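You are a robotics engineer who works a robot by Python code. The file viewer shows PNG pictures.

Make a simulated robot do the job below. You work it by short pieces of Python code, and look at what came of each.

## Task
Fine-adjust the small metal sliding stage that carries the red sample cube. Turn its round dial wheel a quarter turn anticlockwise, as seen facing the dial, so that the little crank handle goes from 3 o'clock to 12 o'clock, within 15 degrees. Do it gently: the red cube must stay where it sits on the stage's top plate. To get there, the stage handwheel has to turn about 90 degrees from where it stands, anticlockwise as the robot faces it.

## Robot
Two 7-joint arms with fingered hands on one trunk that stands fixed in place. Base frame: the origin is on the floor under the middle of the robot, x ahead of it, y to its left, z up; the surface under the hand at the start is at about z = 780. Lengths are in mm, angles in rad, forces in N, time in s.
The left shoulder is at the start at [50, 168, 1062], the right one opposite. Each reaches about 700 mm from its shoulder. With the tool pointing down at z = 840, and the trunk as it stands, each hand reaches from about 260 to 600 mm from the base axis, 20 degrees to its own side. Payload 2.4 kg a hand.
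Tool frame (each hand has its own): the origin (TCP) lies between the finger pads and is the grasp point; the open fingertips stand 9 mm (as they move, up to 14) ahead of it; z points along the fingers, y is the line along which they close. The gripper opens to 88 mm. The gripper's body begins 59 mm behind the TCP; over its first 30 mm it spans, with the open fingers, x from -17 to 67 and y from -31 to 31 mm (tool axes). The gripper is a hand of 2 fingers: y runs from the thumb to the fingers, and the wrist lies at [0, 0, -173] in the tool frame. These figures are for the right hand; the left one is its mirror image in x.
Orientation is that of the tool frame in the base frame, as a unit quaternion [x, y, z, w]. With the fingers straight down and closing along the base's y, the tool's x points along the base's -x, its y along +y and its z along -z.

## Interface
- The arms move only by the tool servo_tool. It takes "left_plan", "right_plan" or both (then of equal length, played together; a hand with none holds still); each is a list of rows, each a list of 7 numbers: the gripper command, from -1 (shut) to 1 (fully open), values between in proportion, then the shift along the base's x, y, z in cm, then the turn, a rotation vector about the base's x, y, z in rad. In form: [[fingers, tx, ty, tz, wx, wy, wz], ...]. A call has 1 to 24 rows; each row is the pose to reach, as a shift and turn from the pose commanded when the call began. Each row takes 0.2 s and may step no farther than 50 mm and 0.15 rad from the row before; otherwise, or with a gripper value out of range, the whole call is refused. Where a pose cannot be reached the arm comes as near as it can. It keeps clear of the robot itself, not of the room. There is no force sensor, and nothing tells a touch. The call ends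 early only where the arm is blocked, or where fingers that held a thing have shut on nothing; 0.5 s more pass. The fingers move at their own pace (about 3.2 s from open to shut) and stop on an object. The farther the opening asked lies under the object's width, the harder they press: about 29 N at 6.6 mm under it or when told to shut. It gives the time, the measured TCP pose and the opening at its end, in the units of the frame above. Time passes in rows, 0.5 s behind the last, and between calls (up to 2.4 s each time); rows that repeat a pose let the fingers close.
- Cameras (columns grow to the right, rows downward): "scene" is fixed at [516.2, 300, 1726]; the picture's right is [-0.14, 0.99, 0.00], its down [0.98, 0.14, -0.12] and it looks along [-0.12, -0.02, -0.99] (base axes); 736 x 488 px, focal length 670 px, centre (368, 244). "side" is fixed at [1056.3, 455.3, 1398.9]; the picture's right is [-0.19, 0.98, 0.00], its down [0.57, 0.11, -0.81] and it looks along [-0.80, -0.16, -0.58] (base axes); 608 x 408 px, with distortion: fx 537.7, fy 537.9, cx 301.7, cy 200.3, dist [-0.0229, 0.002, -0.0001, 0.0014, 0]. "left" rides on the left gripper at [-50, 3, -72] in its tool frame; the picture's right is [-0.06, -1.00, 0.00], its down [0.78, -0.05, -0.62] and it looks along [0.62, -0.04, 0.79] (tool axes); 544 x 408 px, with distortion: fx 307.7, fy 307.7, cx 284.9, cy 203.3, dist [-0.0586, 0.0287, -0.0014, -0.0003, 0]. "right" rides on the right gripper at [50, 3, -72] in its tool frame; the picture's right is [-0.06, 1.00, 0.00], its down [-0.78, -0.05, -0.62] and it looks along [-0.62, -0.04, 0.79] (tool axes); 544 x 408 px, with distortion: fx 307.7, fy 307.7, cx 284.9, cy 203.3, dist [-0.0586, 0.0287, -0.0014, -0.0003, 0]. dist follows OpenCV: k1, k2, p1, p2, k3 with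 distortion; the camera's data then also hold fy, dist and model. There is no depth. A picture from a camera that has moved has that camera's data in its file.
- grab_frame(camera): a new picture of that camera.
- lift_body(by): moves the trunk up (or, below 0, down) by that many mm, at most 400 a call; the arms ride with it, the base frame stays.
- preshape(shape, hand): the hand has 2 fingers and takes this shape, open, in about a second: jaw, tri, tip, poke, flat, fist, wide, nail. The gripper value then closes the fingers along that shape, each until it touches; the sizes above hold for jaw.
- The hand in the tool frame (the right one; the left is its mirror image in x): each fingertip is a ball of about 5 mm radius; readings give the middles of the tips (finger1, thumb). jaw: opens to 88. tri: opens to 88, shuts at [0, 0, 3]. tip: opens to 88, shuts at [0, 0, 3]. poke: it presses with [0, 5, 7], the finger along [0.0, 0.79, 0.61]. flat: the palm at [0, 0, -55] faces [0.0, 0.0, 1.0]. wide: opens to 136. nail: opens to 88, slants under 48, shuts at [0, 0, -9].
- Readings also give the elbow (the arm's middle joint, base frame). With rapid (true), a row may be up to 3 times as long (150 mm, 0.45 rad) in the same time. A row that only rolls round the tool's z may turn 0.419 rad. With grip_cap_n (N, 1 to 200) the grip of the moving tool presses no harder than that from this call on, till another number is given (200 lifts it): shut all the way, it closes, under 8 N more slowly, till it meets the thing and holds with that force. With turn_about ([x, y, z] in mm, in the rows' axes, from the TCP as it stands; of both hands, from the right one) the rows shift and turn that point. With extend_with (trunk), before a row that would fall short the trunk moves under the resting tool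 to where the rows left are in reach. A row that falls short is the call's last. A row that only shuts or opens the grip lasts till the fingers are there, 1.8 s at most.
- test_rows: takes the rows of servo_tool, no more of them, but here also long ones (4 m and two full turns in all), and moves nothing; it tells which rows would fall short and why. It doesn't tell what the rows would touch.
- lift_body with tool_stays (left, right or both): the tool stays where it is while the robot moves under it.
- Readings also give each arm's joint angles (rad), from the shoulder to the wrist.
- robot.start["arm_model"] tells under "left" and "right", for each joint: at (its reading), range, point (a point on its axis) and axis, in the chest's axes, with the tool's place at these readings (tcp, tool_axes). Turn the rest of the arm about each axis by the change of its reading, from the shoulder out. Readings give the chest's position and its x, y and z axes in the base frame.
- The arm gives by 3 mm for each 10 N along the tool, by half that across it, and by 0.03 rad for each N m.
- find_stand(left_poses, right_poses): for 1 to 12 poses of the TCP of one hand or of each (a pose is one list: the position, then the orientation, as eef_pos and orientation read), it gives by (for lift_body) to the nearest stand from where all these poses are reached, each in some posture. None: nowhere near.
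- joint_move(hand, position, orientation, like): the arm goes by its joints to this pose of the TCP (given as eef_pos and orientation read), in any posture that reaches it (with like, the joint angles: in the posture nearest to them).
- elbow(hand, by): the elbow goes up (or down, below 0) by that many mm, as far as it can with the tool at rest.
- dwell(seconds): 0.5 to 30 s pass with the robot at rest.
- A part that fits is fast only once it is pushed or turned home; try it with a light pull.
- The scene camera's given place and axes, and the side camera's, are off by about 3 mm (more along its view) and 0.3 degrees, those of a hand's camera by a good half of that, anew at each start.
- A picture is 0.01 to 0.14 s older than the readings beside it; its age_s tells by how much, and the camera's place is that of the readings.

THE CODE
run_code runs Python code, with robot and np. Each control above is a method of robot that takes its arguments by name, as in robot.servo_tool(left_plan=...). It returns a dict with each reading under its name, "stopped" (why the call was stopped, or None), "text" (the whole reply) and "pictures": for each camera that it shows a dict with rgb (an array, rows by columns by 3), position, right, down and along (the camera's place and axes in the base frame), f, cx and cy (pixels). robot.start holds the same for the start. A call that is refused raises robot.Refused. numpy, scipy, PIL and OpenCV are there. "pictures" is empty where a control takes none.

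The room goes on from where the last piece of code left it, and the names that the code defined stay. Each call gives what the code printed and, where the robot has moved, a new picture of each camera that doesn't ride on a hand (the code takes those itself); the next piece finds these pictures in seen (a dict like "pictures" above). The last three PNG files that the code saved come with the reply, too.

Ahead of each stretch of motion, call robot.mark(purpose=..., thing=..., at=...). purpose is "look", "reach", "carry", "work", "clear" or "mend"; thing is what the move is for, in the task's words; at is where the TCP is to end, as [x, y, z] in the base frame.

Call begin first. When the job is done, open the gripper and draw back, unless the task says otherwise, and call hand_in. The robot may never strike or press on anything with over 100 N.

Request:
begin()

```text
The code runs in /workdir/runs/start0.
clock: 0.0
left_eef_pos: [269.5, 375.2, 990.0]
left_orientation: [-0.001, 1.0, -0.001, -0.001]
left_gripper_width: 87.9
left_shape: jaw
left_fingertips: [[0.3, 48.4, 3.3], [0.4, -50.0, 2.8]]
left_joint angles: [-0.719, 1.457, 1.307, 2.058, 1.728, -2.016, 1.991]
left_elbow: [49.4, 439.7, 1056.2]
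right_eef_pos: [353.4, 61.0, 1074.7]
right_orientation: [-0.001, 1.0, -0.001, 0.0]
right_gripper_width: 88.2
right_shape: jaw
right_fingertips: [[-0.3, 49.2, 4.5], [0.2, -48.8, 3.1]]
right_joint angles: [1.932, 0.079, -1.155, 1.494, 1.799, -2.011, -0.054]
right_elbow: [311.8, -164.9, 1136.3]
trunk travel left (down, up): [-293.0, 557.0]
chest position: [34.2, 2.0, 1063.5]
chest axes: [[0.9925, 0.0002, -0.1219], [-0.0004, 1.0, -0.0019], [0.1219, 0.0019, 0.9925]]
at 0 s; pictures: scene, side
```

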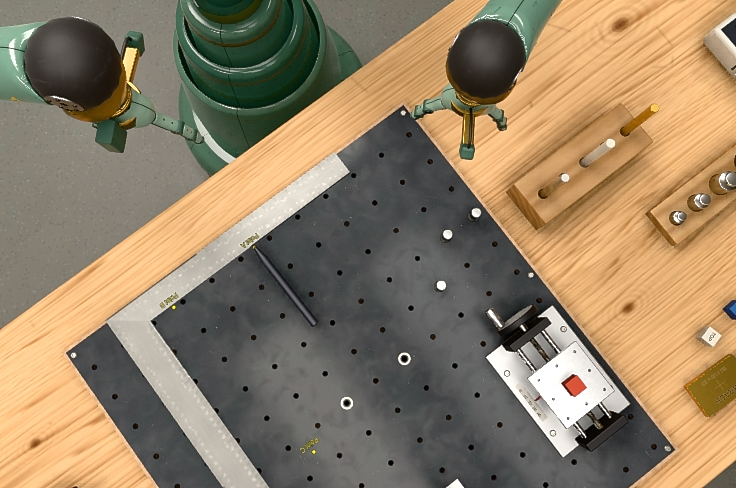

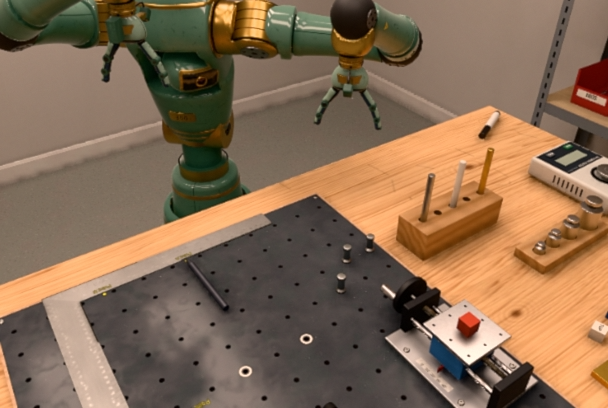

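```python
from PIL import Image
import cv2
print(robot.start.keys())
for k,v in robot.start.items():
    if k not in('pictures','text'): print(k,v)
P=robot.start['pictures']
for c in P:
    print(c,{k:v for k,v in P[c].items() if k!='rgb'})
def crop(p,box,s,name):
    im=Image.fromarray(np.asarray(p['rgb']).astype('uint8')).crop(box)
    im=im.resize((im.width*s,im.height*s),Image.BICUBIC); im.save(name)
crop(P['scene'],(470,280,640,470),6,'a.png')
crop(P['side'],(365,255,555,408),6,'b.png')
r=robot.grab_frame(camera='left')
L0=r['pictures']['left']
print({k:v for k,v in L0.items() if k!='rgb'})
crop(L0,(0,0,544,408),2,'c.png')
```

```text
dict_keys(['stopped', 'text', 'clock', 'left_eef_pos', 'left_orientation', 'left_gripper_width', 'left_shape', 'left_fingertips', 'left_joint angles', 'left_elbow', 'right_eef_pos', 'right_orientation', 'right_gripper_width', 'right_shape', 'right_fingertips', 'right_joint angles', 'right_elbow', 'trunk travel left (down, up)', 'chest position', 'chest axes', 'pictures', 'arm_model'])
stopped None
clock 0.0
left_eef_pos [269.5, 375.2, 990.0]
left_orientation [-0.001, 1.0, -0.001, -0.001]
left_gripper_width 87.9
left_shape jaw
left_fingertips [[0.3, 48.4, 3.3], [0.4, -50.0, 2.8]]
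left_joint angles [-0.719, 1.457, 1.307, 2.058, 1.728, -2.016, 1.991]
left_elbow [49.4, 439.7, 1056.2]
right_eef_pos [353.4, 61.0, 1074.7]
right_orientation [-0.001, 1.0, -0.001, 0.0]
right_gripper_width 88.2
right_shape jaw
right_fingertips [[-0.3, 49.2, 4.5], [0.2, -48.8, 3.1]]
right_joint angles [1.932, 0.079, -1.155, 1.494, 1.799, -2.011, -0.054]
right_elbow [311.8, -164.9, 1136.3]
trunk travel left (down, up) [-293.0, 557.0]
chest position [34.2, 2.0, 1063.5]
chest axes [[0.9925, 0.0002, -0.1219], [-0.0004, 1.0, -0.0019], [0.1219, 0.0019, 0.9925]]
arm_model {'left': {'at': [-0.71995, 1.45683, 1.30743, 2.05774, 1.72718, -2.01568, 1.99125], 'range': [[-1.15192, 2.96706], [-0.40143, 2.56563], [-2.56563, 2.56563], [0.03491, 2.51327], [-2.86234, 2.86234], [-2.00713, 2.00713], [-3.00197, 3.00197]], 'point': [[16.6, 101.8, 0.3], [16.6, 165.8, 0.4], [10.5, 246.5, -6.4], [19.1, 437.5, -7.1], [89.0, 433.6, 40.1], [218.9, 371.1, 129.6], [225.7, 371.2, 75.0]], 'axis': [[0.0002, -1.0, -0.0018], [0.7539, 0.0014, -0.657], [0.075, -0.9936, 0.0839], [0.5581, -0.028, -0.8293], [-0.7654, 0.3686, -0.5275], [-0.4034, -0.9135, -0.0529], [-0.1231, -0.0031, 0.9924]], 'slides': [False, False, False, False, False, False, False], 'tcp': [240.2, 371.6, -42.2], 'tool_axes': [[-0.9924, -0.0014, -0.1231], [-0.0017, 1.0, 0.0029], [0.1231, 0.0031, -0.9924]]}, 'right': {'at': [1.93278, 0.07837, -1.15611, 1.4933, 1.79943, -2.01062, -0.05498], 'range': [[-1.15192, 2.96706], [-0.40143, 2.56563], [-2.56563, 2.56563], [0.03491, 2.51327], [-2.86234, 2.86234], [-2.00713, 2.00713], [-3.00197, 3.00197]], 'point': [[16.7, -105.7, -0.1], [16.7, -169.8, -0.2], [92.2, -176.2, 28.7], [266.4, -166.0, 107.1], [291.7, -98.0, 150.3], [290.9, 55.2, 223.3], [297.7, 55.3, 168.7]], 'axis': [[0.0002, -1.0, -0.0018], [0.357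, 0.0018, -0.9341], [0.9312, -0.0787, 0.3558], [-0.3561, -0.4034, 0.8429], [-0.0048, 0.9028, 0.43], [0.9908, -0.0537, 0.124], [0.1242, 0.0017, -0.9923]], 'slides': [False, False, False, False, False, False, False], 'tcp': [312.4, 55.5, 51.6], 'tool_axes': [[-0.9923, -0.0012, -0.1242], [-0.0014, 1.0, 0.0015], [0.1242, 0.0017, -0.9923]]}}
scene {'position': array([ 516.2,  300. , 1726. ]), 'right': array([-0.1416,  0.9899,  0.    ]), 'down': array([ 0.9825,  0.1406, -0.122 ]), 'along': array([-0.1207, -0.0173, -0.9925]), 'f': 670.4, 'cx': 368.0, 'cy': 244.0, 'age_s': 0.036}
right {'position': array([ 303.7,   63. , 1146.9]), 'right': array([ 0.0612,  0.9981, -0.0032]), 'down': array([ 0.785 , -0.0461,  0.6177]), 'along': array([ 0.6164, -0.0402, -0.7864]), 'f': 307.7, 'cx': 284.9, 'cy': 203.3, 'fy': 307.7, 'dist': array([-0.0586,  0.0287, -0.0014, -0.0003,  0.    ]), 'model': 'radial', 'age_s': 0.028}
left {'position': array([ 318.4,  378.8, 1062.4]), 'right': array([ 6.270e-02, -9.981e-01, -5.000e-04]), 'down': array([-0.783 , -0.0494,  0.6201]), 'along': array([-0.6189, -0.0385, -0.7845]), 'f': 307.7, 'cx': 284.9, 'cy': 203.3, 'fy': 307.7, 'dist': array([-0.0586,  0.0287, -0.0014, -0.0003,  0.    ]), 'model': 'radial', 'age_s': 0.025}
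side {'position': array([1056.3,  455.3, 1398.9]), 'right': array([-0.1942,  0.981 ,  0.    ]), 'down': array([ 0.5717,  0.1132, -0.8126]), 'along': array([-0.7972, -0.1578, -0.5828]), 'f': 537.7, 'cx': 301.7, 'cy': 200.3, 'fy': 537.9, 'dist': array([-0.0229,  0.002 , -0.0001,  0.0014,  0.    ]), 'model': 'radial', 'age_s': 0.074}
{'position': array([ 318.4,  378.8, 1062.4]), 'right': array([ 6.270e-02, -9.981e-01, -5.000e-04]), 'down': array([-0.783 , -0.0494,  0.6201]), 'along': array([-0.6189, -0.0385, -0.7845]), 'f': 307.7, 'cx': 284.9, 'cy': 203.3, 'fy': 307.7, 'dist': array([-0.0586,  0.0287, -0.0014, -0.0003,  0.    ]), 'model': 'radial', 'age_s': 0.025}
at 0 s; pictures: a.png, b.png, c.png
```

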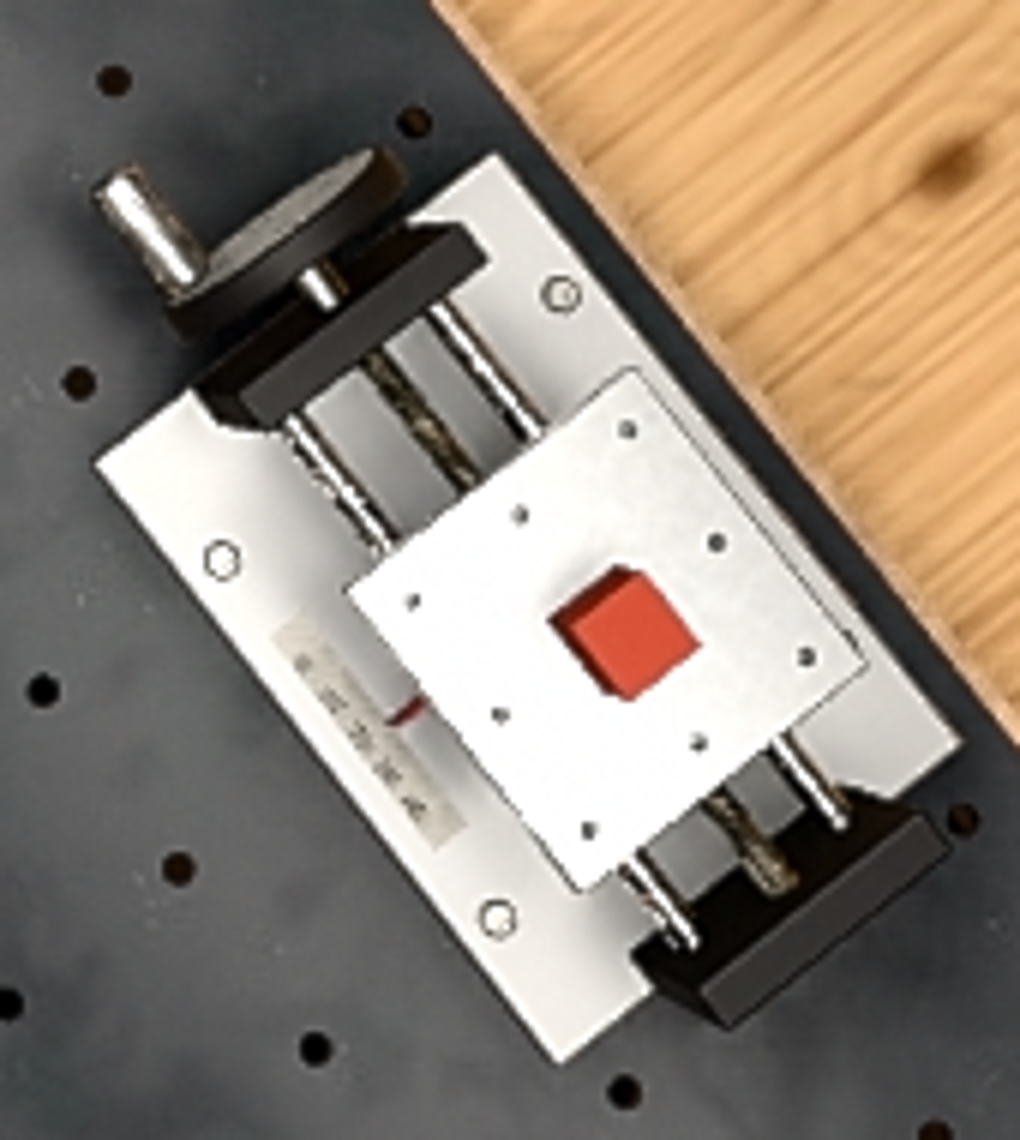

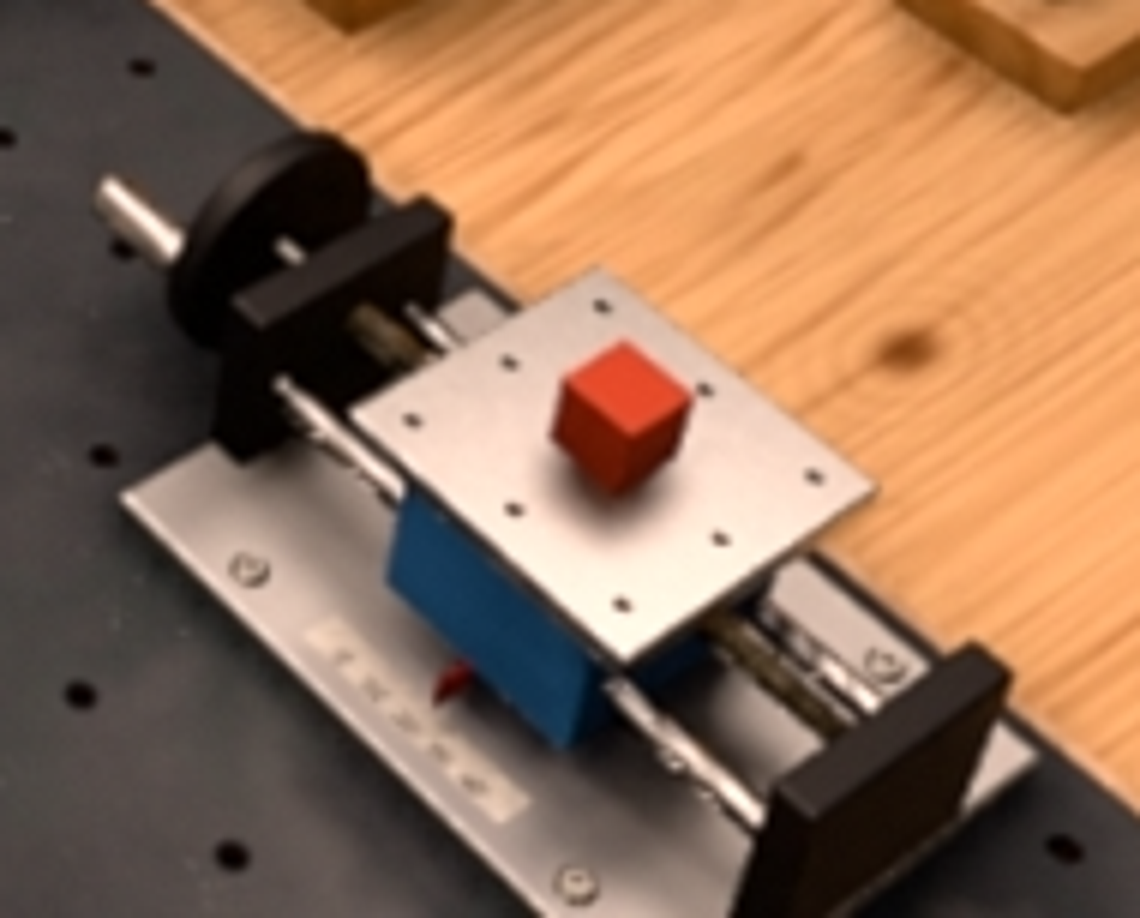

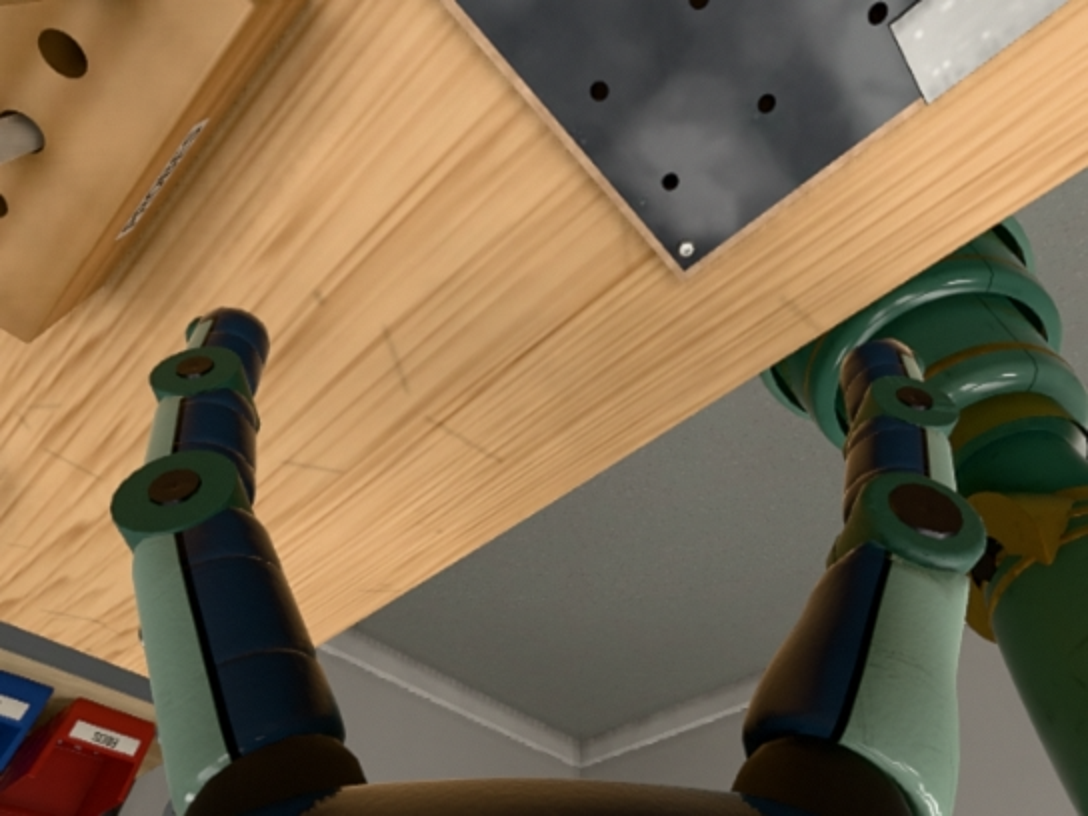

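```python
from scipy.spatial.transform import Rotation as Rot
def ray(p,u,v):
    K=np.array([[p['f'],0,p['cx']],[0,p.get('fy',p['f']),p['cy']],[0,0,1.]])
    d=np.array(p.get('dist',np.zeros(5)),float)
    x,y=cv2.undistortPoints(np.array([[[u,v]]],float),K,d)[0,0]
    r=np.array(p['right'])*x+np.array(p['down'])*y+np.array(p['along'])
    return np.array(p['position'],float),r/np.linalg.norm(r)
def proj(p,X):
    X=np.atleast_2d(np.array(X,float))-p['position']
    c=np.stack([X@p['right'],X@p['down'],X@p['along']],1)
    K=np.array([[p['f'],0,p['cx']],[0,p.get('fy',p['f']),p['cy']],[0,0,1.]])
    d=np.array(p.get('dist',np.zeros(5)),float)
    return cv2.projectPoints(c,np.zeros(3),np.zeros(3),K,d)[0][:,0]
def tri(*rs):
    A=np.zeros((3,3));b=np.zeros(3)
    for o,d in rs:
        M=np.eye(3)-np.outer(d,d);A+=M;b+=M@o
    X=np.linalg.solve(A,b)
    return X,[round(float(np.linalg.norm(np.cross(X-o,d))),1) for o,d in rs]
def atz(r,z):
    o,d=r; return o+d*(z-o[2])/d[2]
S=lambda x,y: ray(P['scene'],470+(x+.5)/6-.5,280+(y+.5)/6-.5)
D=lambda x,y: ray(P['side'],365+(x+.5)/6-.5,255+(y+.5)/6-.5)
np.set_printoptions(precision=2,suppress=True)
pts={'plateA':((347,592),(350,412)),'plateB':((635,367),(600,266)),'plateC':((868,662),(877,488)),'plateD':((580,893),(625,660)),
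'baseA':((95,463),(120,497)),'baseC':((963,742),(1040,755)),'h1':((413,601),(412,420)),'h2':((628,429),(601,305)),'h3':((806,657),(813,476)),'h4':((589,830),(622,604)),
'cube':((635,633),(627,385)),'tip':((115,185),(107,192)),'screw1':((222,560),(249,569)),'screw2':((497,918),(576,885)),'shaft':((312,280),(288,249))}
T={}
for k,(a,b) in pts.items():
    T[k]=tri(S(*a),D(*b));print(k,*T[k])
for a,b in [((441,286),(341,276)),((447,235),(347,247)),((476,213),(370,237)),((404,358),(306,339)),((346,403),(246,371)),((403,112),(315,197)),((565,178),(431,175)),((611,144),(462,162)),((655,107),(491,149))]:
    print(a,*tri(ray(P['scene'],*a),ray(P['side'],*b)))
crop(P['right'],(0,0,544,408),2,'c.png')
crop(P['scene'],(478,295,558,360),14,'a.png')
crop(P['side'],(375,268,450,335),14,'b.png')
```

```text
plateA [552.21 515.4  851.77] [3.6, 3.6]
plateB [496.2  571.59 851.57] [3.7, 3.7]
plateC [551.41 627.62 850.78] [3.7, 3.7]
plateD [607.84 571.77 850.82] [3.7, 3.7]
baseA [533.86 469.21 791.55] [3.4, 3.4]
baseC [568.57 672.91 792.16] [4.1, 4.1]
h1 [552.15 529.14 852.13] [3.3, 3.3]
h2 [509.56 571.13 852.45] [3.6, 3.6]
h3 [552.13 613.82 852.45] [3.7, 3.7]
h4 [594.48 571.75 852.04] [3.5, 3.5]
cube [551.4  571.29 871.43] [3.8, 3.8]
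tip [472.18 458.68 830.81] [2.8, 2.8]
screw1 [551.48 500.1  793.93] [3.4, 3.4]
screw2 [621.94 571.28 793.46] [3.6, 3.6]
shaft [487.01 503.11 834.67] [2.5, 2.5]
(441, 286) [447.76 393.53 817.39] [3.4, 3.4]
(447, 235) [377.24 393.31 816.98] [4.0, 4.0]
(476, 213) [341.05 428.68 814.74] [3.4, 3.4]
(404, 358) [551.55 358.56 783.36] [3.0, 3.0]
(346, 403) [622.9  288.36 784.71] [3.7, 3.7]
(403, 112) [203.38 309.77 786.28] [3.4, 3.4]
(565, 178) [304.75 514.95 927.78] [3.4, 3.4]
(611, 144) [254.79 565.81 928.17] [3.2, 3.2]
(655, 107) [200.05 616.34 927.27] [4.2, 4.2]
at 0 s; pictures: c.png, a.png, b.png
```

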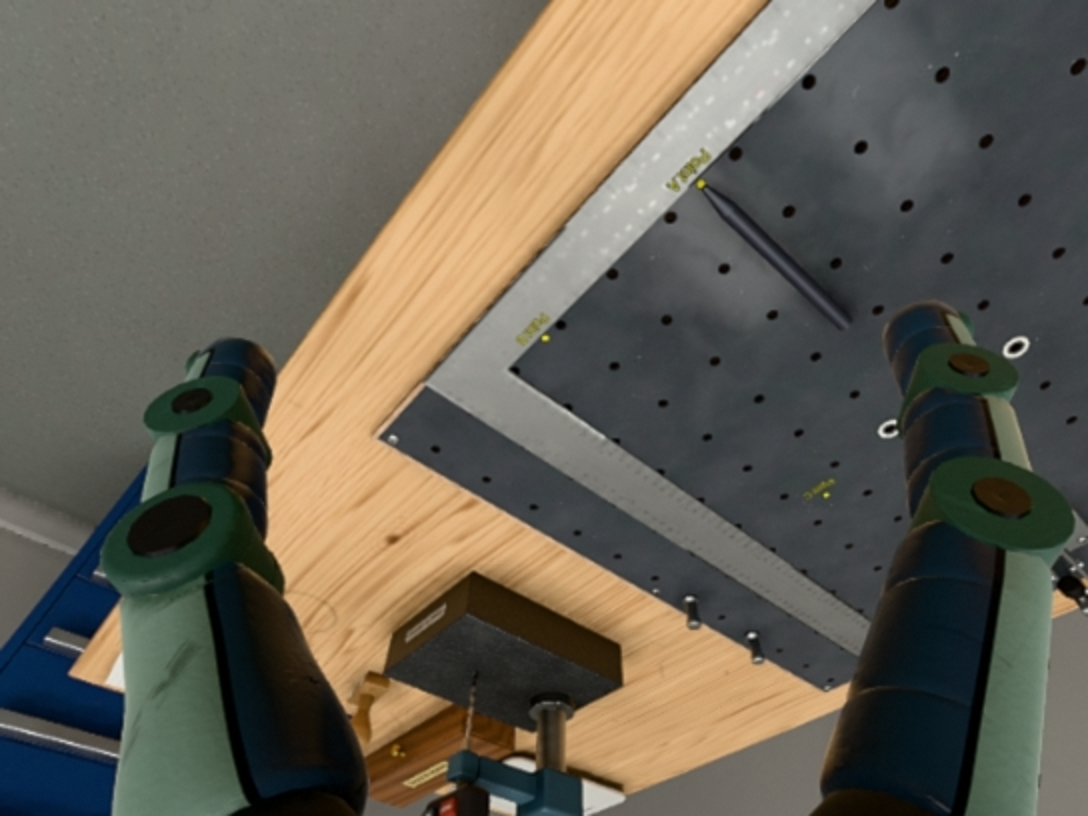

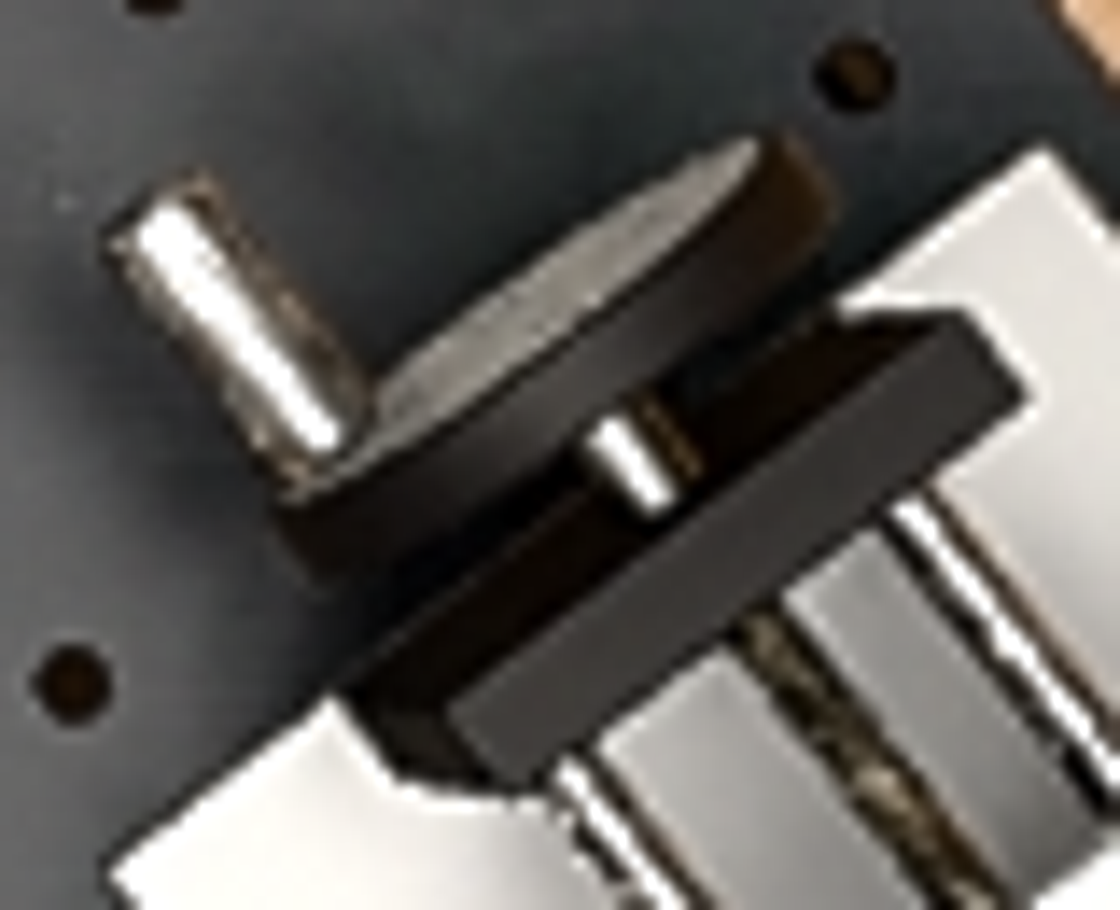

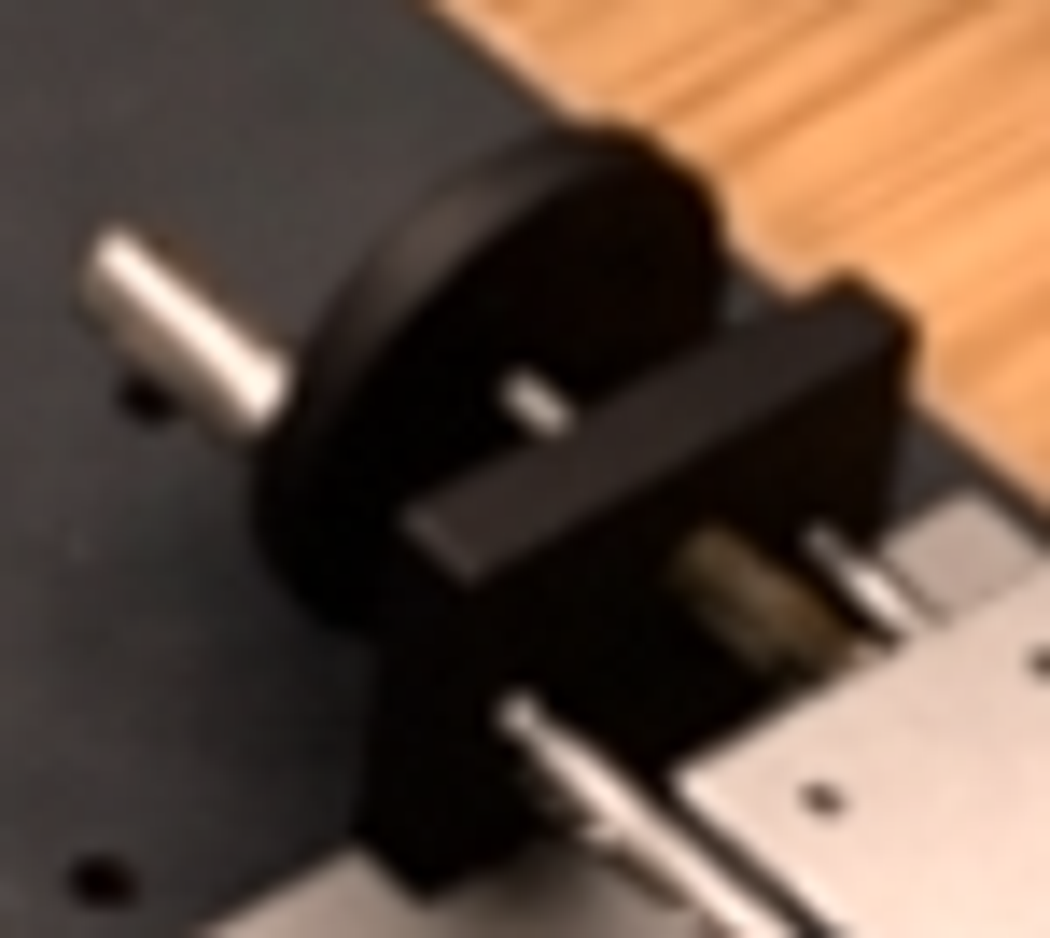

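```python
from scipy import ndimage as ndi
from scipy.optimize import least_squares
from PIL import ImageDraw
def blobs(p,sig):
    g=np.asarray(p['rgb']).astype(float).mean(2)
    lg=np.log(g+15)
    L=ndi.gaussian_laplace(lg,sig)*sig**2
    m=(L==ndi.maximum_filter(L,7))&(L>0.28)
    out=[]
    for v,u in zip(*np.nonzero(m)):
        R=int(sig*2.2+1.5)
        if u<R+2 or v<R+2 or u>=g.shape[1]-R-2 or v>=g.shape[0]-R-2: continue
        yy,xx=np.mgrid[-R-2:R+3,-R-2:R+3];w=g[v-R-2:v+R+3,u-R-2:u+R+3];rr=np.hypot(xx,yy)
        ring=w[(rr>R)&(rr<=R+2)]
        if ring.std()>0.14*ring.mean()+1 or ring.mean()>150: continue
        ww=np.clip(np.median(ring)*0.85-w,0,None)*(rr<=R)
        if ww.sum()==0: continue
        out.append((u+(ww*xx).sum()/ww.sum(),v+(ww*yy).sum()/ww.sum()))
    return np.array(out)
a0=np.array([1,1,0])/2**.5;r0=np.array([1,-1,0])/2**.5
O=np.array([551.5,358.6,783.])
def assoc(p,sig,tol=9):
    res=[]
    for u,v in blobs(p,sig):
        X=atz(ray(p,u,v),783)-O
        i,j=X@a0/50,X@r0/50
        if np.hypot(i-round(i),j-round(j))*50<tol and -6<round(i)<7 and -5<round(j)<8: res.append((round(i),round(j),u,v,(i-round(i))*50,(j-round(j))*50))
    return np.array(res)
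OB={}
for c,s in [('scene',2),('side',1.7),('left',3),('right',2.2)]:
    OB[c]=assoc(P[c],s);print(c,len(OB[c]),OB[c][:,4:].mean(0) if len(OB[c]) else None,OB[c][:,4:].std(0) if len(OB[c]) else None)
print(OB['left'])
```

```text
scene 66 [-1.2   3.21] [0.62 0.59]
side 50 [-0.09 -2.9 ] [0.85 1.21]
left 3 [ 1.59 -5.61] [0.02 0.1 ]
right 34 [ 4.13 -1.16] [1.12 1.63]
[[ -4.    -4.   299.14  45.04   1.62  -5.67]
 [ -5.    -3.   382.92  51.29   1.58  -5.47]
 [ -5.    -4.   334.64  90.42   1.57  -5.7 ]]
at 0 s; pictures: none, as the robot has not moved
```

```python
cams=['scene','side','left','right']
def adj(p,d):
    q=dict(p);R=Rot.from_rotvec(d[3:]).as_matrix()
    q['position']=np.array(p['position'])+d[:3]
    M=np.stack([p['right'],p['down'],p['along']],1);U,_,Vt=np.linalg.svd(M);M=R@U@Vt
    q['right'],q['down'],q['along']=M.T
    return q
def frame(th): return np.array([np.cos(th),np.sin(th),0]),np.array([np.sin(th),-np.cos(th),0])
keys=['plateA','plateB','plateC','plateD','h1','h2','h3','h4','screw1','screw2']
def res(x):
    o=x[:3];a,r=frame(x[3]);out=[];Q={}
    for n,c in enumerate(cams):
        d=x[4+6*n:10+6*n];q=Q[c]=adj(P[c],d);ob=OB[c]
        X=o+np.outer(ob[:,0]*50,a)+np.outer(ob[:,1]*50,r)
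        out.append(((proj(q,X)-ob[:,2:4])/0.3).ravel())
        s=1 if n<2 else .6
        out.append(d[:3]/(3*s));out.append(d[3:]/(np.radians(.3)*s))
    for n,k in enumerate(keys):
        X=x[28+3*n:31+3*n];A,B=pts[k]
        out.append((proj(Q['scene'],X)[0]-[470+(A[0]+.5)/6-.5,280+(A[1]+.5)/6-.5])/.4)
        out.append((proj(Q['side'],X)[0]-[365+(B[0]+.5)/6-.5,255+(B[1]+.5)/6-.5])/.4)
    return np.concatenate(out)
x0=np.r_[O,np.pi/4,np.zeros(24),np.concatenate([T[k][0] for k in keys])]
sol=least_squares(res,x0,loss='soft_l1',x_scale='jac');x=sol.x
cov=np.linalg.inv(sol.jac.T@sol.jac)
print(x[:3],np.degrees(x[3]),np.sqrt(np.diag(cov))[:4],np.std(sol.fun))
Q={}
for n,c in enumerate(cams):
    d=x[4+6*n:10+6*n];Q[c]=adj(P[c],d);print(c,d[:3],np.degrees(d[3:]))
DEL={c:x[4+6*n:10+6*n].copy() for n,c in enumerate(cams)}
Og=x[:3].copy();th=x[3];A_,R_=frame(th);Z_=np.array([0,0,1.])
for n,k in enumerate(keys):
    X=x[28+3*n:31+3*n];print(k,X,np.array([(X-Og)@A_,(X-Og)@R_,X[2]-Og[2]]))
S2=lambda x,y: ray(Q['scene'],478+(x+.5)/14-.5,295+(y+.5)/14-.5)
D2=lambda x,y: ray(Q['side'],375+(x+.5)/14-.5,268+(y+.5)/14-.5)
for k,(a,b) in {'tip':((155,205),(112,262)),'blk1':((445,712),(402,518)),'blk2':((962,312),(850,268)),'blk3':((1030,400),(918,322)),'blk4':((515,795),(470,585))}.items():
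    X,e=tri(S2(*a),D2(*b));print(k,X,e,np.array([(X-Og)@A_,(X-Og)@R_,X[2]-Og[2]]))
```

```text
[550.28 361.5  785.77] 44.9763259613694 [1.38 1.45 1.89 0.  ] 0.2875590652490612
scene [-0.19  5.62  3.63] [ 0.03  0.15 -0.26]
side [-3.23  0.14 -1.43] [-0.14 -0.05 -0.13]
left [ 1.17 -1.83  1.44] [-0.1  -0.03 -0.  ]
right [-0.12  0.28 -2.66] [ 0.07 -0.07  0.08]
plateA [551.17 518.37 852.67] [ 111.52 -110.34   66.9 ]
plateB [495.17 574.79 852.14] [ 111.77 -189.84   66.37]
plateC [550.61 630.46 851.67] [ 190.34 -190.03   65.9 ]
plateD [606.98 574.4  852.02] [ 190.59 -110.53   66.25]
h1 [551.16 532.1  853.07] [ 121.21 -120.06   67.3 ]
h2 [508.57 574.27 853.11] [ 120.88 -180.     67.34]
h3 [551.31 616.68 853.33] [ 181.1  -179.79   67.56]
h4 [593.62 574.44 853.2 ] [ 181.18 -120.     67.43]
screw1 [550.3  503.03 794.89] [ 100.05 -100.11    9.12]
screw2 [620.99 573.77 794.81] [ 200.06 -100.19    9.04]
tip [469.06 462.   830.24] [0.5, 0.5] [  13.58 -128.51   44.47]
blk1 [512.81 492.42 843.01] [0.1, 0.1] [  66.04 -119.1    57.24]
blk2 [469.22 536.33 843.33] [0.1, 0.1] [  66.23 -180.97   57.56]
blk3 [476.56 543.15 844.09] [0.3, 0.3] [  76.24 -180.61   58.32]
blk4 [519.57 499.7  842.06] [0.4, 0.4] [  75.97 -119.47   56.29]
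at 0 s; pictures: none, as the robot has not moved
```

```python
def W(a,r,z): return Og+a*A_+r*R_+z*Z_
def circ(a,r,z,rad,n=72):
    t=np.linspace(0,2*np.pi,n);return np.array([W(a,r+rad*np.cos(s),z+rad*np.sin(s)) for s in t])
M=dict(r=-150,z=42,R=32,a1=45,a2=55,rc=22,rh=6,a0=14,phi=0.)
def overlay(q,box,s,name,M,gamma=.6):
    rgb=(255*(np.asarray(q['rgb'])/255.)**gamma).astype('uint8')
    im=Image.fromarray(rgb).crop(box);im=im.resize((im.width*s,im.height*s),Image.BICUBIC);d=ImageDraw.Draw(im)
    if M:
        hr,hz=M['r']+M['rc']*np.cos(M['phi']),M['z']+M['rc']*np.sin(M['phi'])
        for C,col in [(circ(M['a1'],M['r'],M['z'],M['R']),'lime'),(circ(M['a2'],M['r'],M['z'],M['R']),'cyan'),(circ(M['a0'],hr,hz,M['rh']),'red'),(circ(M['a1'],hr,hz,M['rh']),'red'),(np.array([W(M['a1'],M['r'],M['z']),W(110,M['r'],M['z'])]),'yellow')]:
            uv=(proj(q,C)-box[:2]+.5)*s-.5;d.line([tuple(p) for p in uv],fill=col,width=1)
    im.save(name)
overlay(Q['scene'],(478,295,558,360),14,'a.png',M)
overlay(Q['side'],(375,268,450,335),14,'b.png',M)
crop(P['side'],(290,0,430,140),7,'c.png')
```

```text
at 0 s; pictures: a.png, b.png, c.png
```

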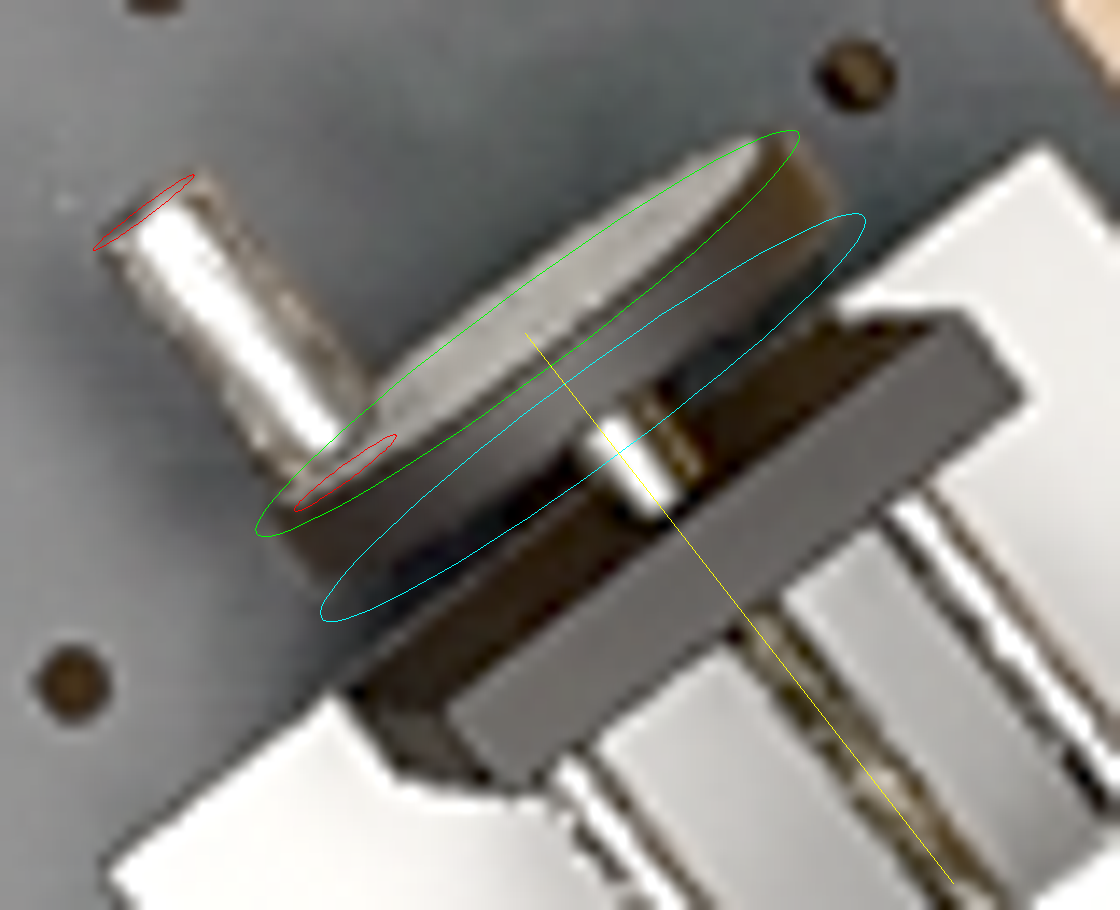

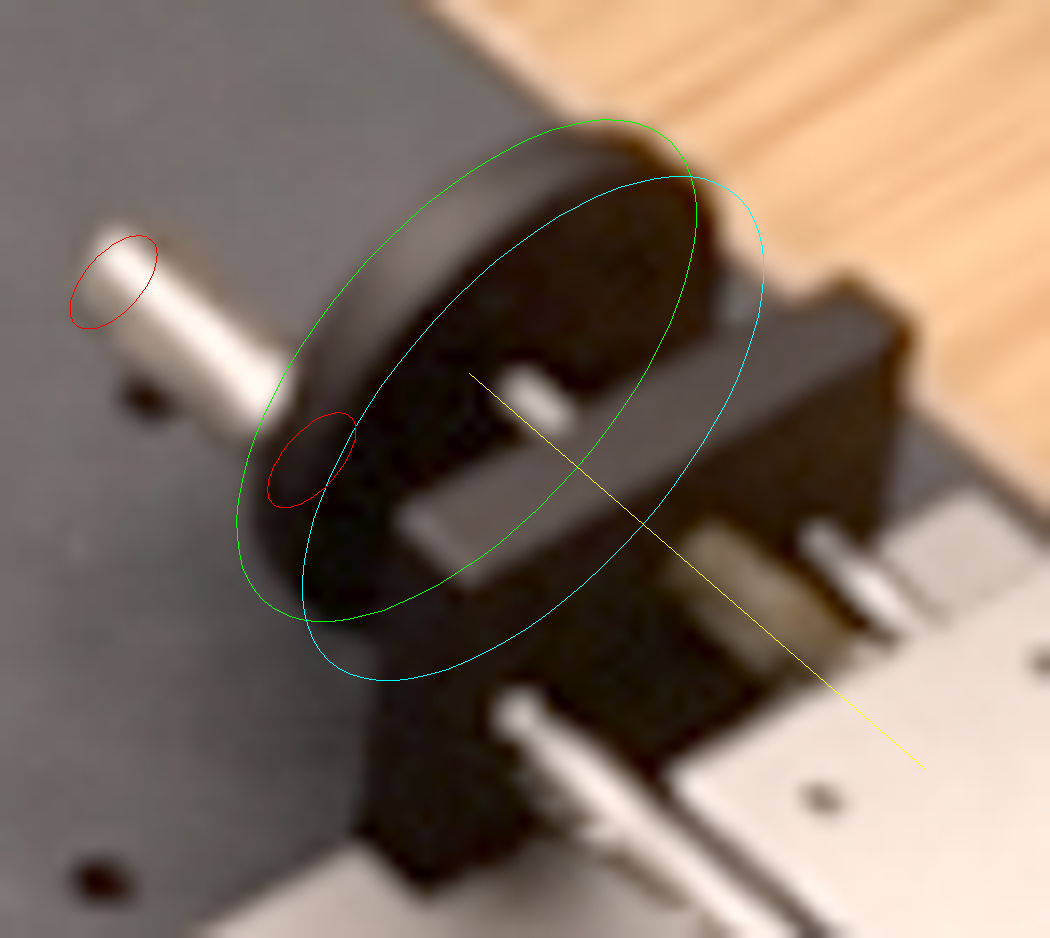

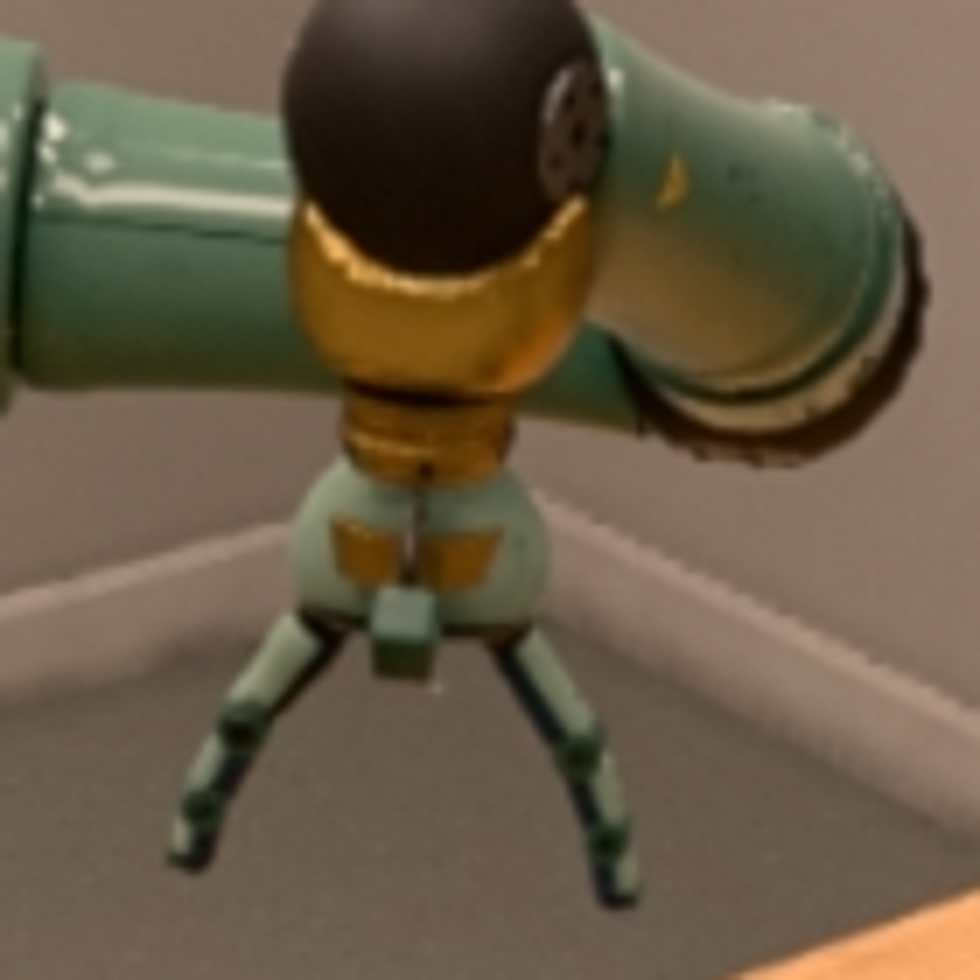

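```python
M.update(z=44,R=30,a1=44,a2=52)
def Rtool(beta,psi):
    b=np.radians(beta);z=np.sin(b)*A_-np.cos(b)*Z_;y=-R_;xx=np.cross(y,z)
    return Rot.from_rotvec(-A_*np.radians(psi))*Rot.from_matrix(np.stack([xx,y,z],1))
def Hpos(phi,a=26):
    p=np.radians(phi);return W(a,M['r']+M['rc']*np.cos(p),M['z']+M['rc']*np.sin(p))
obs={}
for k,(a,b) in {'post1':((441,286),(341,276)),'post2':((447,235),(347,247)),'post3':((476,213),(370,237)),'rod1':((565,178),(431,175)),'rod2':((611,144),(462,162)),'rod3':((655,107),(491,149))}.items():
    X,e=tri(ray(Q['scene'],*a),ray(Q['side'],*b));obs[k]=X;print(k,X,e)
def clear(p,R,w):
    sph=[([0,0,-173],40),([0,0,-145],36),([0,0,-115],22),([0,14,-75],19),([0,-14,-75],19),([0,14,-90],19),([0,-14,-90],19),([-53,3,-76],16)]
    for s in(1,-1):
        for t in np.linspace(0,1,6): sph.append(([0,s*((w/2+6)*(1-t)+25*t),3-60*t],9))
    out={}
    for k,X in obs.items():
        out[k]=round(min(np.linalg.norm((c:=p+R.apply(q))-[X[0],X[1],min(c[2],X[2])])-rad-6 for q,rad in sph))
    out['board']=round(min((p+R.apply(q))[2]-rad-Og[2] for q,rad in sph))
    return out
for beta in(40,45,50):
  for p0 in(-45,-55,-60):
    print(beta,p0,clear(Hpos(0),Rtool(beta,p0),34),clear(Hpos(90),Rtool(beta,p0+90),34))
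cur_p=np.array(robot.start['left_eef_pos']);cur_R=Rot.from_quat(robot.start['left_orientation'])
def row(g,p,R): return [float(g),*((np.array(p)-cur_p)/10).tolist(),*(R*cur_R.inv()).as_rotvec().tolist()]
gv=lambda w:w/44-1
beta,psi0=45,-55
Rg=Rtool(beta,psi0);pre=Hpos(0)-Rg.apply([0,0,55])
print(pre,(Rg*cur_R.inv()).magnitude())
rows=[row(gv(34),pre,Rg),row(gv(34),Hpos(0),Rg)]+[row(-1,Hpos(f),Rtool(beta,psi0+f)) for f in range(10,91,10)]
print(robot.test_rows(left_plan=rows)['text'])
```

```text
post1 [445.99 396.96 817.58] [0.0, 0.0]
post2 [375.11 396.99 816.67] [0.5, 0.5]
post3 [338.86 432.52 814.27] [0.2, 0.2]
rod1 [302.79 519.18 927.27] [0.5, 0.5]
rod2 [252.71 570.32 927.53] [1.0, 1.0]
rod3 [197.77 621.19 926.45] [0.2, 0.2]
40 -45 {'post1': 30, 'post2': 87, 'post3': 119, 'rod1': 153, 'rod2': 216, 'rod3': 287, 'board': 17} {'post1': 82, 'post2': 88, 'post3': 77, 'rod1': 5, 'rod2': 72, 'rod3': 145, 'board': 39}
40 -55 {'post1': 25, 'post2': 88, 'post3': 123, 'rod1': 155, 'rod2': 218, 'rod3': 290, 'board': 15} {'post1': 79, 'post2': 91, 'post3': 84, 'rod1': 26, 'rod2': 92, 'rod3': 165, 'board': 42}
40 -60 {'post1': 23, 'post2': 88, 'post3': 124, 'rod1': 156, 'rod2': 220, 'rod3': 291, 'board': 14} {'post1': 78, 'post2': 92, 'post3': 87, 'rod1': 37, 'rod2': 103, 'rod3': 175, 'board': 44}
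45 -45 {'post1': 24, 'post2': 81, 'post3': 113, 'rod1': 153, 'rod2': 216, 'rod3': 287, 'board': 17} {'post1': 81, 'post2': 82, 'post3': 70, 'rod1': 15, 'rod2': 81, 'rod3': 153, 'board': 39}
45 -55 {'post1': 19, 'post2': 82, 'post3': 116, 'rod1': 155, 'rod2': 219, 'rod3': 290, 'board': 15} {'post1': 78, 'post2': 84, 'post3': 77, 'rod1': 32, 'rod2': 98, 'rod3': 170, 'board': 42}
45 -60 {'post1': 17, 'post2': 82, 'post3': 118, 'rod1': 157, 'rod2': 220, 'rod3': 291, 'board': 14} {'post1': 77, 'post2': 86, 'post3': 81, 'rod1': 42, 'rod2': 108, 'rod3': 180, 'board': 44}
50 -45 {'post1': 18, 'post2': 74, 'post3': 107, 'rod1': 153, 'rod2': 216, 'rod3': 287, 'board': 17} {'post1': 80, 'post2': 75, 'post3': 64, 'rod1': 26, 'rod2': 91, 'rod3': 162, 'board': 39}
50 -55 {'post1': 13, 'post2': 75, 'post3': 110, 'rod1': 156, 'rod2': 219, 'rod3': 290, 'board': 15} {'post1': 77, 'post2': 78, 'post3': 70, 'rod1': 40, 'rod2': 105, 'rod3': 177, 'board': 42}
50 -60 {'post1': 11, 'post2': 75, 'post3': 111, 'rod1': 157, 'rod2': 220, 'rod3': 291, 'board': 14} {'post1': 75, 'post2': 79, 'post3': 74, 'rod1': 48, 'rod2': 114, 'rod3': 186, 'board': 44}
[473.21 420.39 852.08] 1.203881763646268
left hand would fall short: row 1, 2, 3, 7, 8, 9, 10, 11 (row 1: joint 1, 2 at its end (1 is at the shoulder); short by 5.0 mm and 0.017 rad; another posture of the arm reaches the last pose; with extend_with the robot looks for a place from which the rows are in reach)
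left fingertips at the last pose, as now bent (base frame): [[435.0, 514.0, 823.0], [493.0, 457.0, 880.0]]
at 0 s; pictures: scene, side
```

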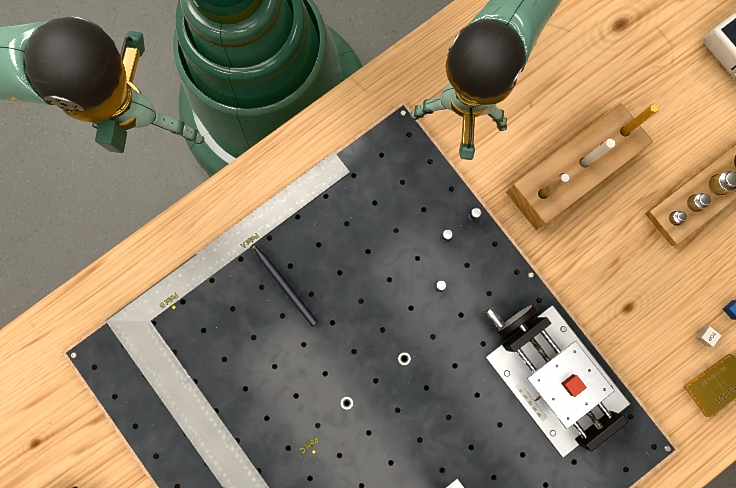

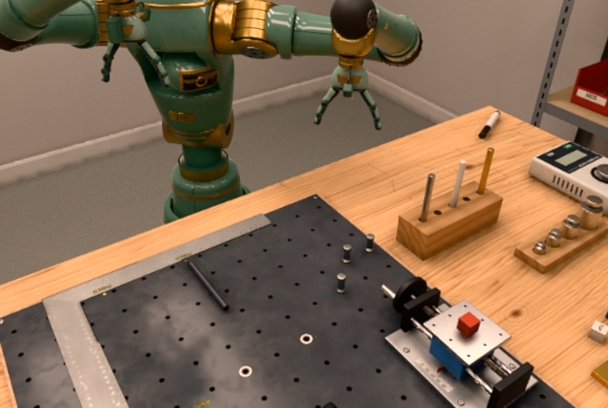

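```python
AM=robot.start['arm_model']['left']
CP=np.array(robot.start['chest position']);CA=np.array(robot.start['chest axes']).T
lo,hi=np.array(AM['range']).T
def fk(q,AM=AM,full=False):
    R=np.eye(3);t=np.zeros(3);ps=[]
    for i in range(7):
        p=np.array(AM['point'][i]);ax=np.array(AM['axis'][i]);ax/=np.linalg.norm(ax)
        ps.append(CP+CA@(R@p+t))
        Ri=Rot.from_rotvec(ax*(q[i]-AM['at'][i])).as_matrix()
        t=t+R@(p-Ri@p);R=R@Ri
    pos=CP+CA@(R@np.array(AM['tcp'])+t);Rt=Rot.from_matrix(CA@R@np.array(AM['tool_axes']).T)
    return (pos,Rt,ps) if full else (pos,Rt)
q0=np.array(robot.start['left_joint angles'])
p,R,ps=fk(q0,full=True);print(p,R.as_quat(),ps[3],ps[5])
def ik(p,R,q,wq=.01,ez=None):
    q=np.clip(q,lo+1e-3,hi-1e-3)
    def f(y):
        a,b,ps=fk(y,full=True)
        return np.r_[a-p,200*(b*R.inv()).as_rotvec(),wq*(y-q),0 if ez is None else .05*(ps[3][2]-ez)]
    s=least_squares(f,q,bounds=(lo,hi),max_nfev=60);return s.x,np.linalg.norm(s.fun[:6])
rng=np.random.default_rng(0)
for f in(0,45,90):
    print('phi',f)
    for ez in(900,950,1000,1050):
        seenq=[]
        for n in range(5):
            q,e=ik(Hpos(f),Rtool(45,-55+f),rng.uniform(lo,hi)*.7,ez=ez)
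            if e<.5 and not any(np.abs(q-s).max()<.1 for s in seenq):
                seenq.append(q);print(ez,q,fk(q,full=True)[2][3])
```

```text
[267.26 373.4  991.75] [-0.  1.  0.  0.] [  52.16  439.49 1053.32] [ 267.07  373.28 1164.86]
phi 0
900 [ 0.99 -0.14  0.96  1.16  1.48  0.85 -1.64] [268.75 153.45 900.  ]
900 [ 0.79  0.62 -0.45  1.16 -0.4  -1.59  1.95] [211.47 315.83 900.  ]
900 [ 0.99 -0.14  0.96  1.16 -1.66 -0.85  1.5 ] [268.74 153.33 900.  ]
950 [ 1.25 -0.23  1.45  1.16 -2.21 -0.58  1.66] [295.89 131.96 950.  ]
950 [ 1.25  0.87 -1.45  1.16 -2.86  1.62 -0.75] [228.92 356.36 980.65]
950 [ 1.25 -0.23  1.45  1.16  0.93  0.58 -1.48] [295.9  132.03 950.  ]
1000 [ 1.39  0.87 -1.7   1.16  0.43 -1.58  2.49] [ 236.39  356.46 1000.  ]
1000 [ 1.06  0.83 -1.09  1.16  0.06 -1.64  2.25] [219.89 350.66 952.92]
1000 [ 1.6  -0.16  2.1   1.16  2.86 -0.45  2.39] [ 318.94  147.78 1022.89]
1000 [ 0.84  0.69 -0.6   1.15  2.86  1.62 -1.11] [212.48 327.62 912.73]
1050 [ 1.72 -0.07  2.36  1.16  2.36 -0.53  2.69] [ 322.21  168.63 1050.  ]
1050 [ 1.73  0.75 -2.38  1.16  0.83 -1.42  2.72] [ 262.71  337.44 1050.  ]
1050 [ 1.72 -0.07  2.36  1.16 -0.78  0.53 -0.45] [ 322.21  168.73 1050.  ]
phi 45
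900 [ 0.62  0.92 -0.28  1.5  -2.86  1.39 -0.76] [154.5  378.8  925.25]
900 [ 1.   -0.07  0.99  1.5  -0.7  -1.12  1.21] [269.2  170.86 900.  ]
900 [ 0.58  0.78 -0.09  1.5   0.15 -1.42  2.23] [160.43 356.82 900.  ]
950 [ 1.24 -0.18  1.33  1.5   2.28  0.92 -2.17] [297.52 145.81 950.  ]
950 [ 1.24 -0.18  1.33  1.5  -0.86 -0.92  0.97] [297.51 145.73 950.  ]
950 [ 0.7   1.04 -0.49  1.5  -2.76  1.35 -0.63] [152.5  393.78 950.  ]
950 [-1.15  2.    0.78  1.5  -2.33  0.99 -0.08] [ 181.49  405.22 1081.51]
1000 [ 1.06  1.2  -1.07  1.5  -2.58  1.24 -0.41] [ 156.28  410.57 1000.  ]
1000 [ 1.47 -0.2   1.63  1.5  -0.97 -0.73  0.77] [ 314.01  140.8  1000.  ]
1000 [ 1.05  1.2  -1.07  1.5   0.57 -1.24  2.73] [ 156.19  410.61 1000.  ]
1050 [ 1.67  1.22 -1.9   1.5   0.72 -1.1   2.93] [ 168.79  412.33 1050.  ]
1050 [ 1.67  1.22 -1.9   1.5  -2.42  1.1  -0.21] [ 168.89  412.28 1050.  ]
1050 [ 1.68 -0.16  1.91  1.5   2.11  0.53 -2.58] [ 321.69  151.01 1050.  ]
1050 [1.99 0.04 2.36 1.5  2.37 0.2  3.  ] [ 313.86  198.11 1122.25]
phi 90
900 [ 1.34  0.02  1.6   1.56  2.86  1.35 -2.23] [303.87 199.7  968.08]
900 [ 0.2   0.89  0.27  1.56 -2.36  0.9  -0.7 ] [ 90.08 382.8  900.  ]
900 [ 1.01  0.06  1.25  1.56 -0.01 -1.4   1.27] [264.83 211.38 900.  ]
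900 [ 0.2   0.89  0.27  1.56  0.78 -0.9   2.44] [ 89.99 382.82 900.  ]
950 [ 0.12  1.14  0.07  1.56  0.85 -0.7   2.7 ] [ 77.87 414.17 950.  ]
950 [ 0.12  1.14  0.07  1.56 -2.29  0.7  -0.44] [ 77.94 414.16 950.  ]
950 [-1.15  1.66  0.83  1.56 -2.46  0.33  0.3 ] [  98.79  435.29 1057.06]
1000 [ 1.48  0.03  1.75  1.56 -0.38 -1.3   0.76] [ 313.03  203.04 1000.  ]
1000 [ 1.11  1.5  -1.35  1.56  0.76 -0.38 -3.  ] [  92.19  435.66 1041.26]
1000 [ 0.17  1.36 -0.23  1.56  0.86 -0.52  2.97] [  80.72  430.84 1000.  ]
1050 [-0.63  1.98 -0.04  1.56  2.86  0.24  1.64] [ 143.09  416.61 1120.15]
1050 [ 0.21  1.38 -0.29  1.56  0.86 -0.5   3.  ] [  81.92  432.06 1006.09]
1050 [ 1.69  0.09  1.97  1.56 -0.54 -1.2   0.54] [ 317.51  218.11 1050.  ]
1050 [ 1.69  0.09  1.97  1.56  2.6   1.2  -2.6 ] [ 317.49  218.22 1050.  ]
at 0 s; pictures: none, as the robot has not moved
```

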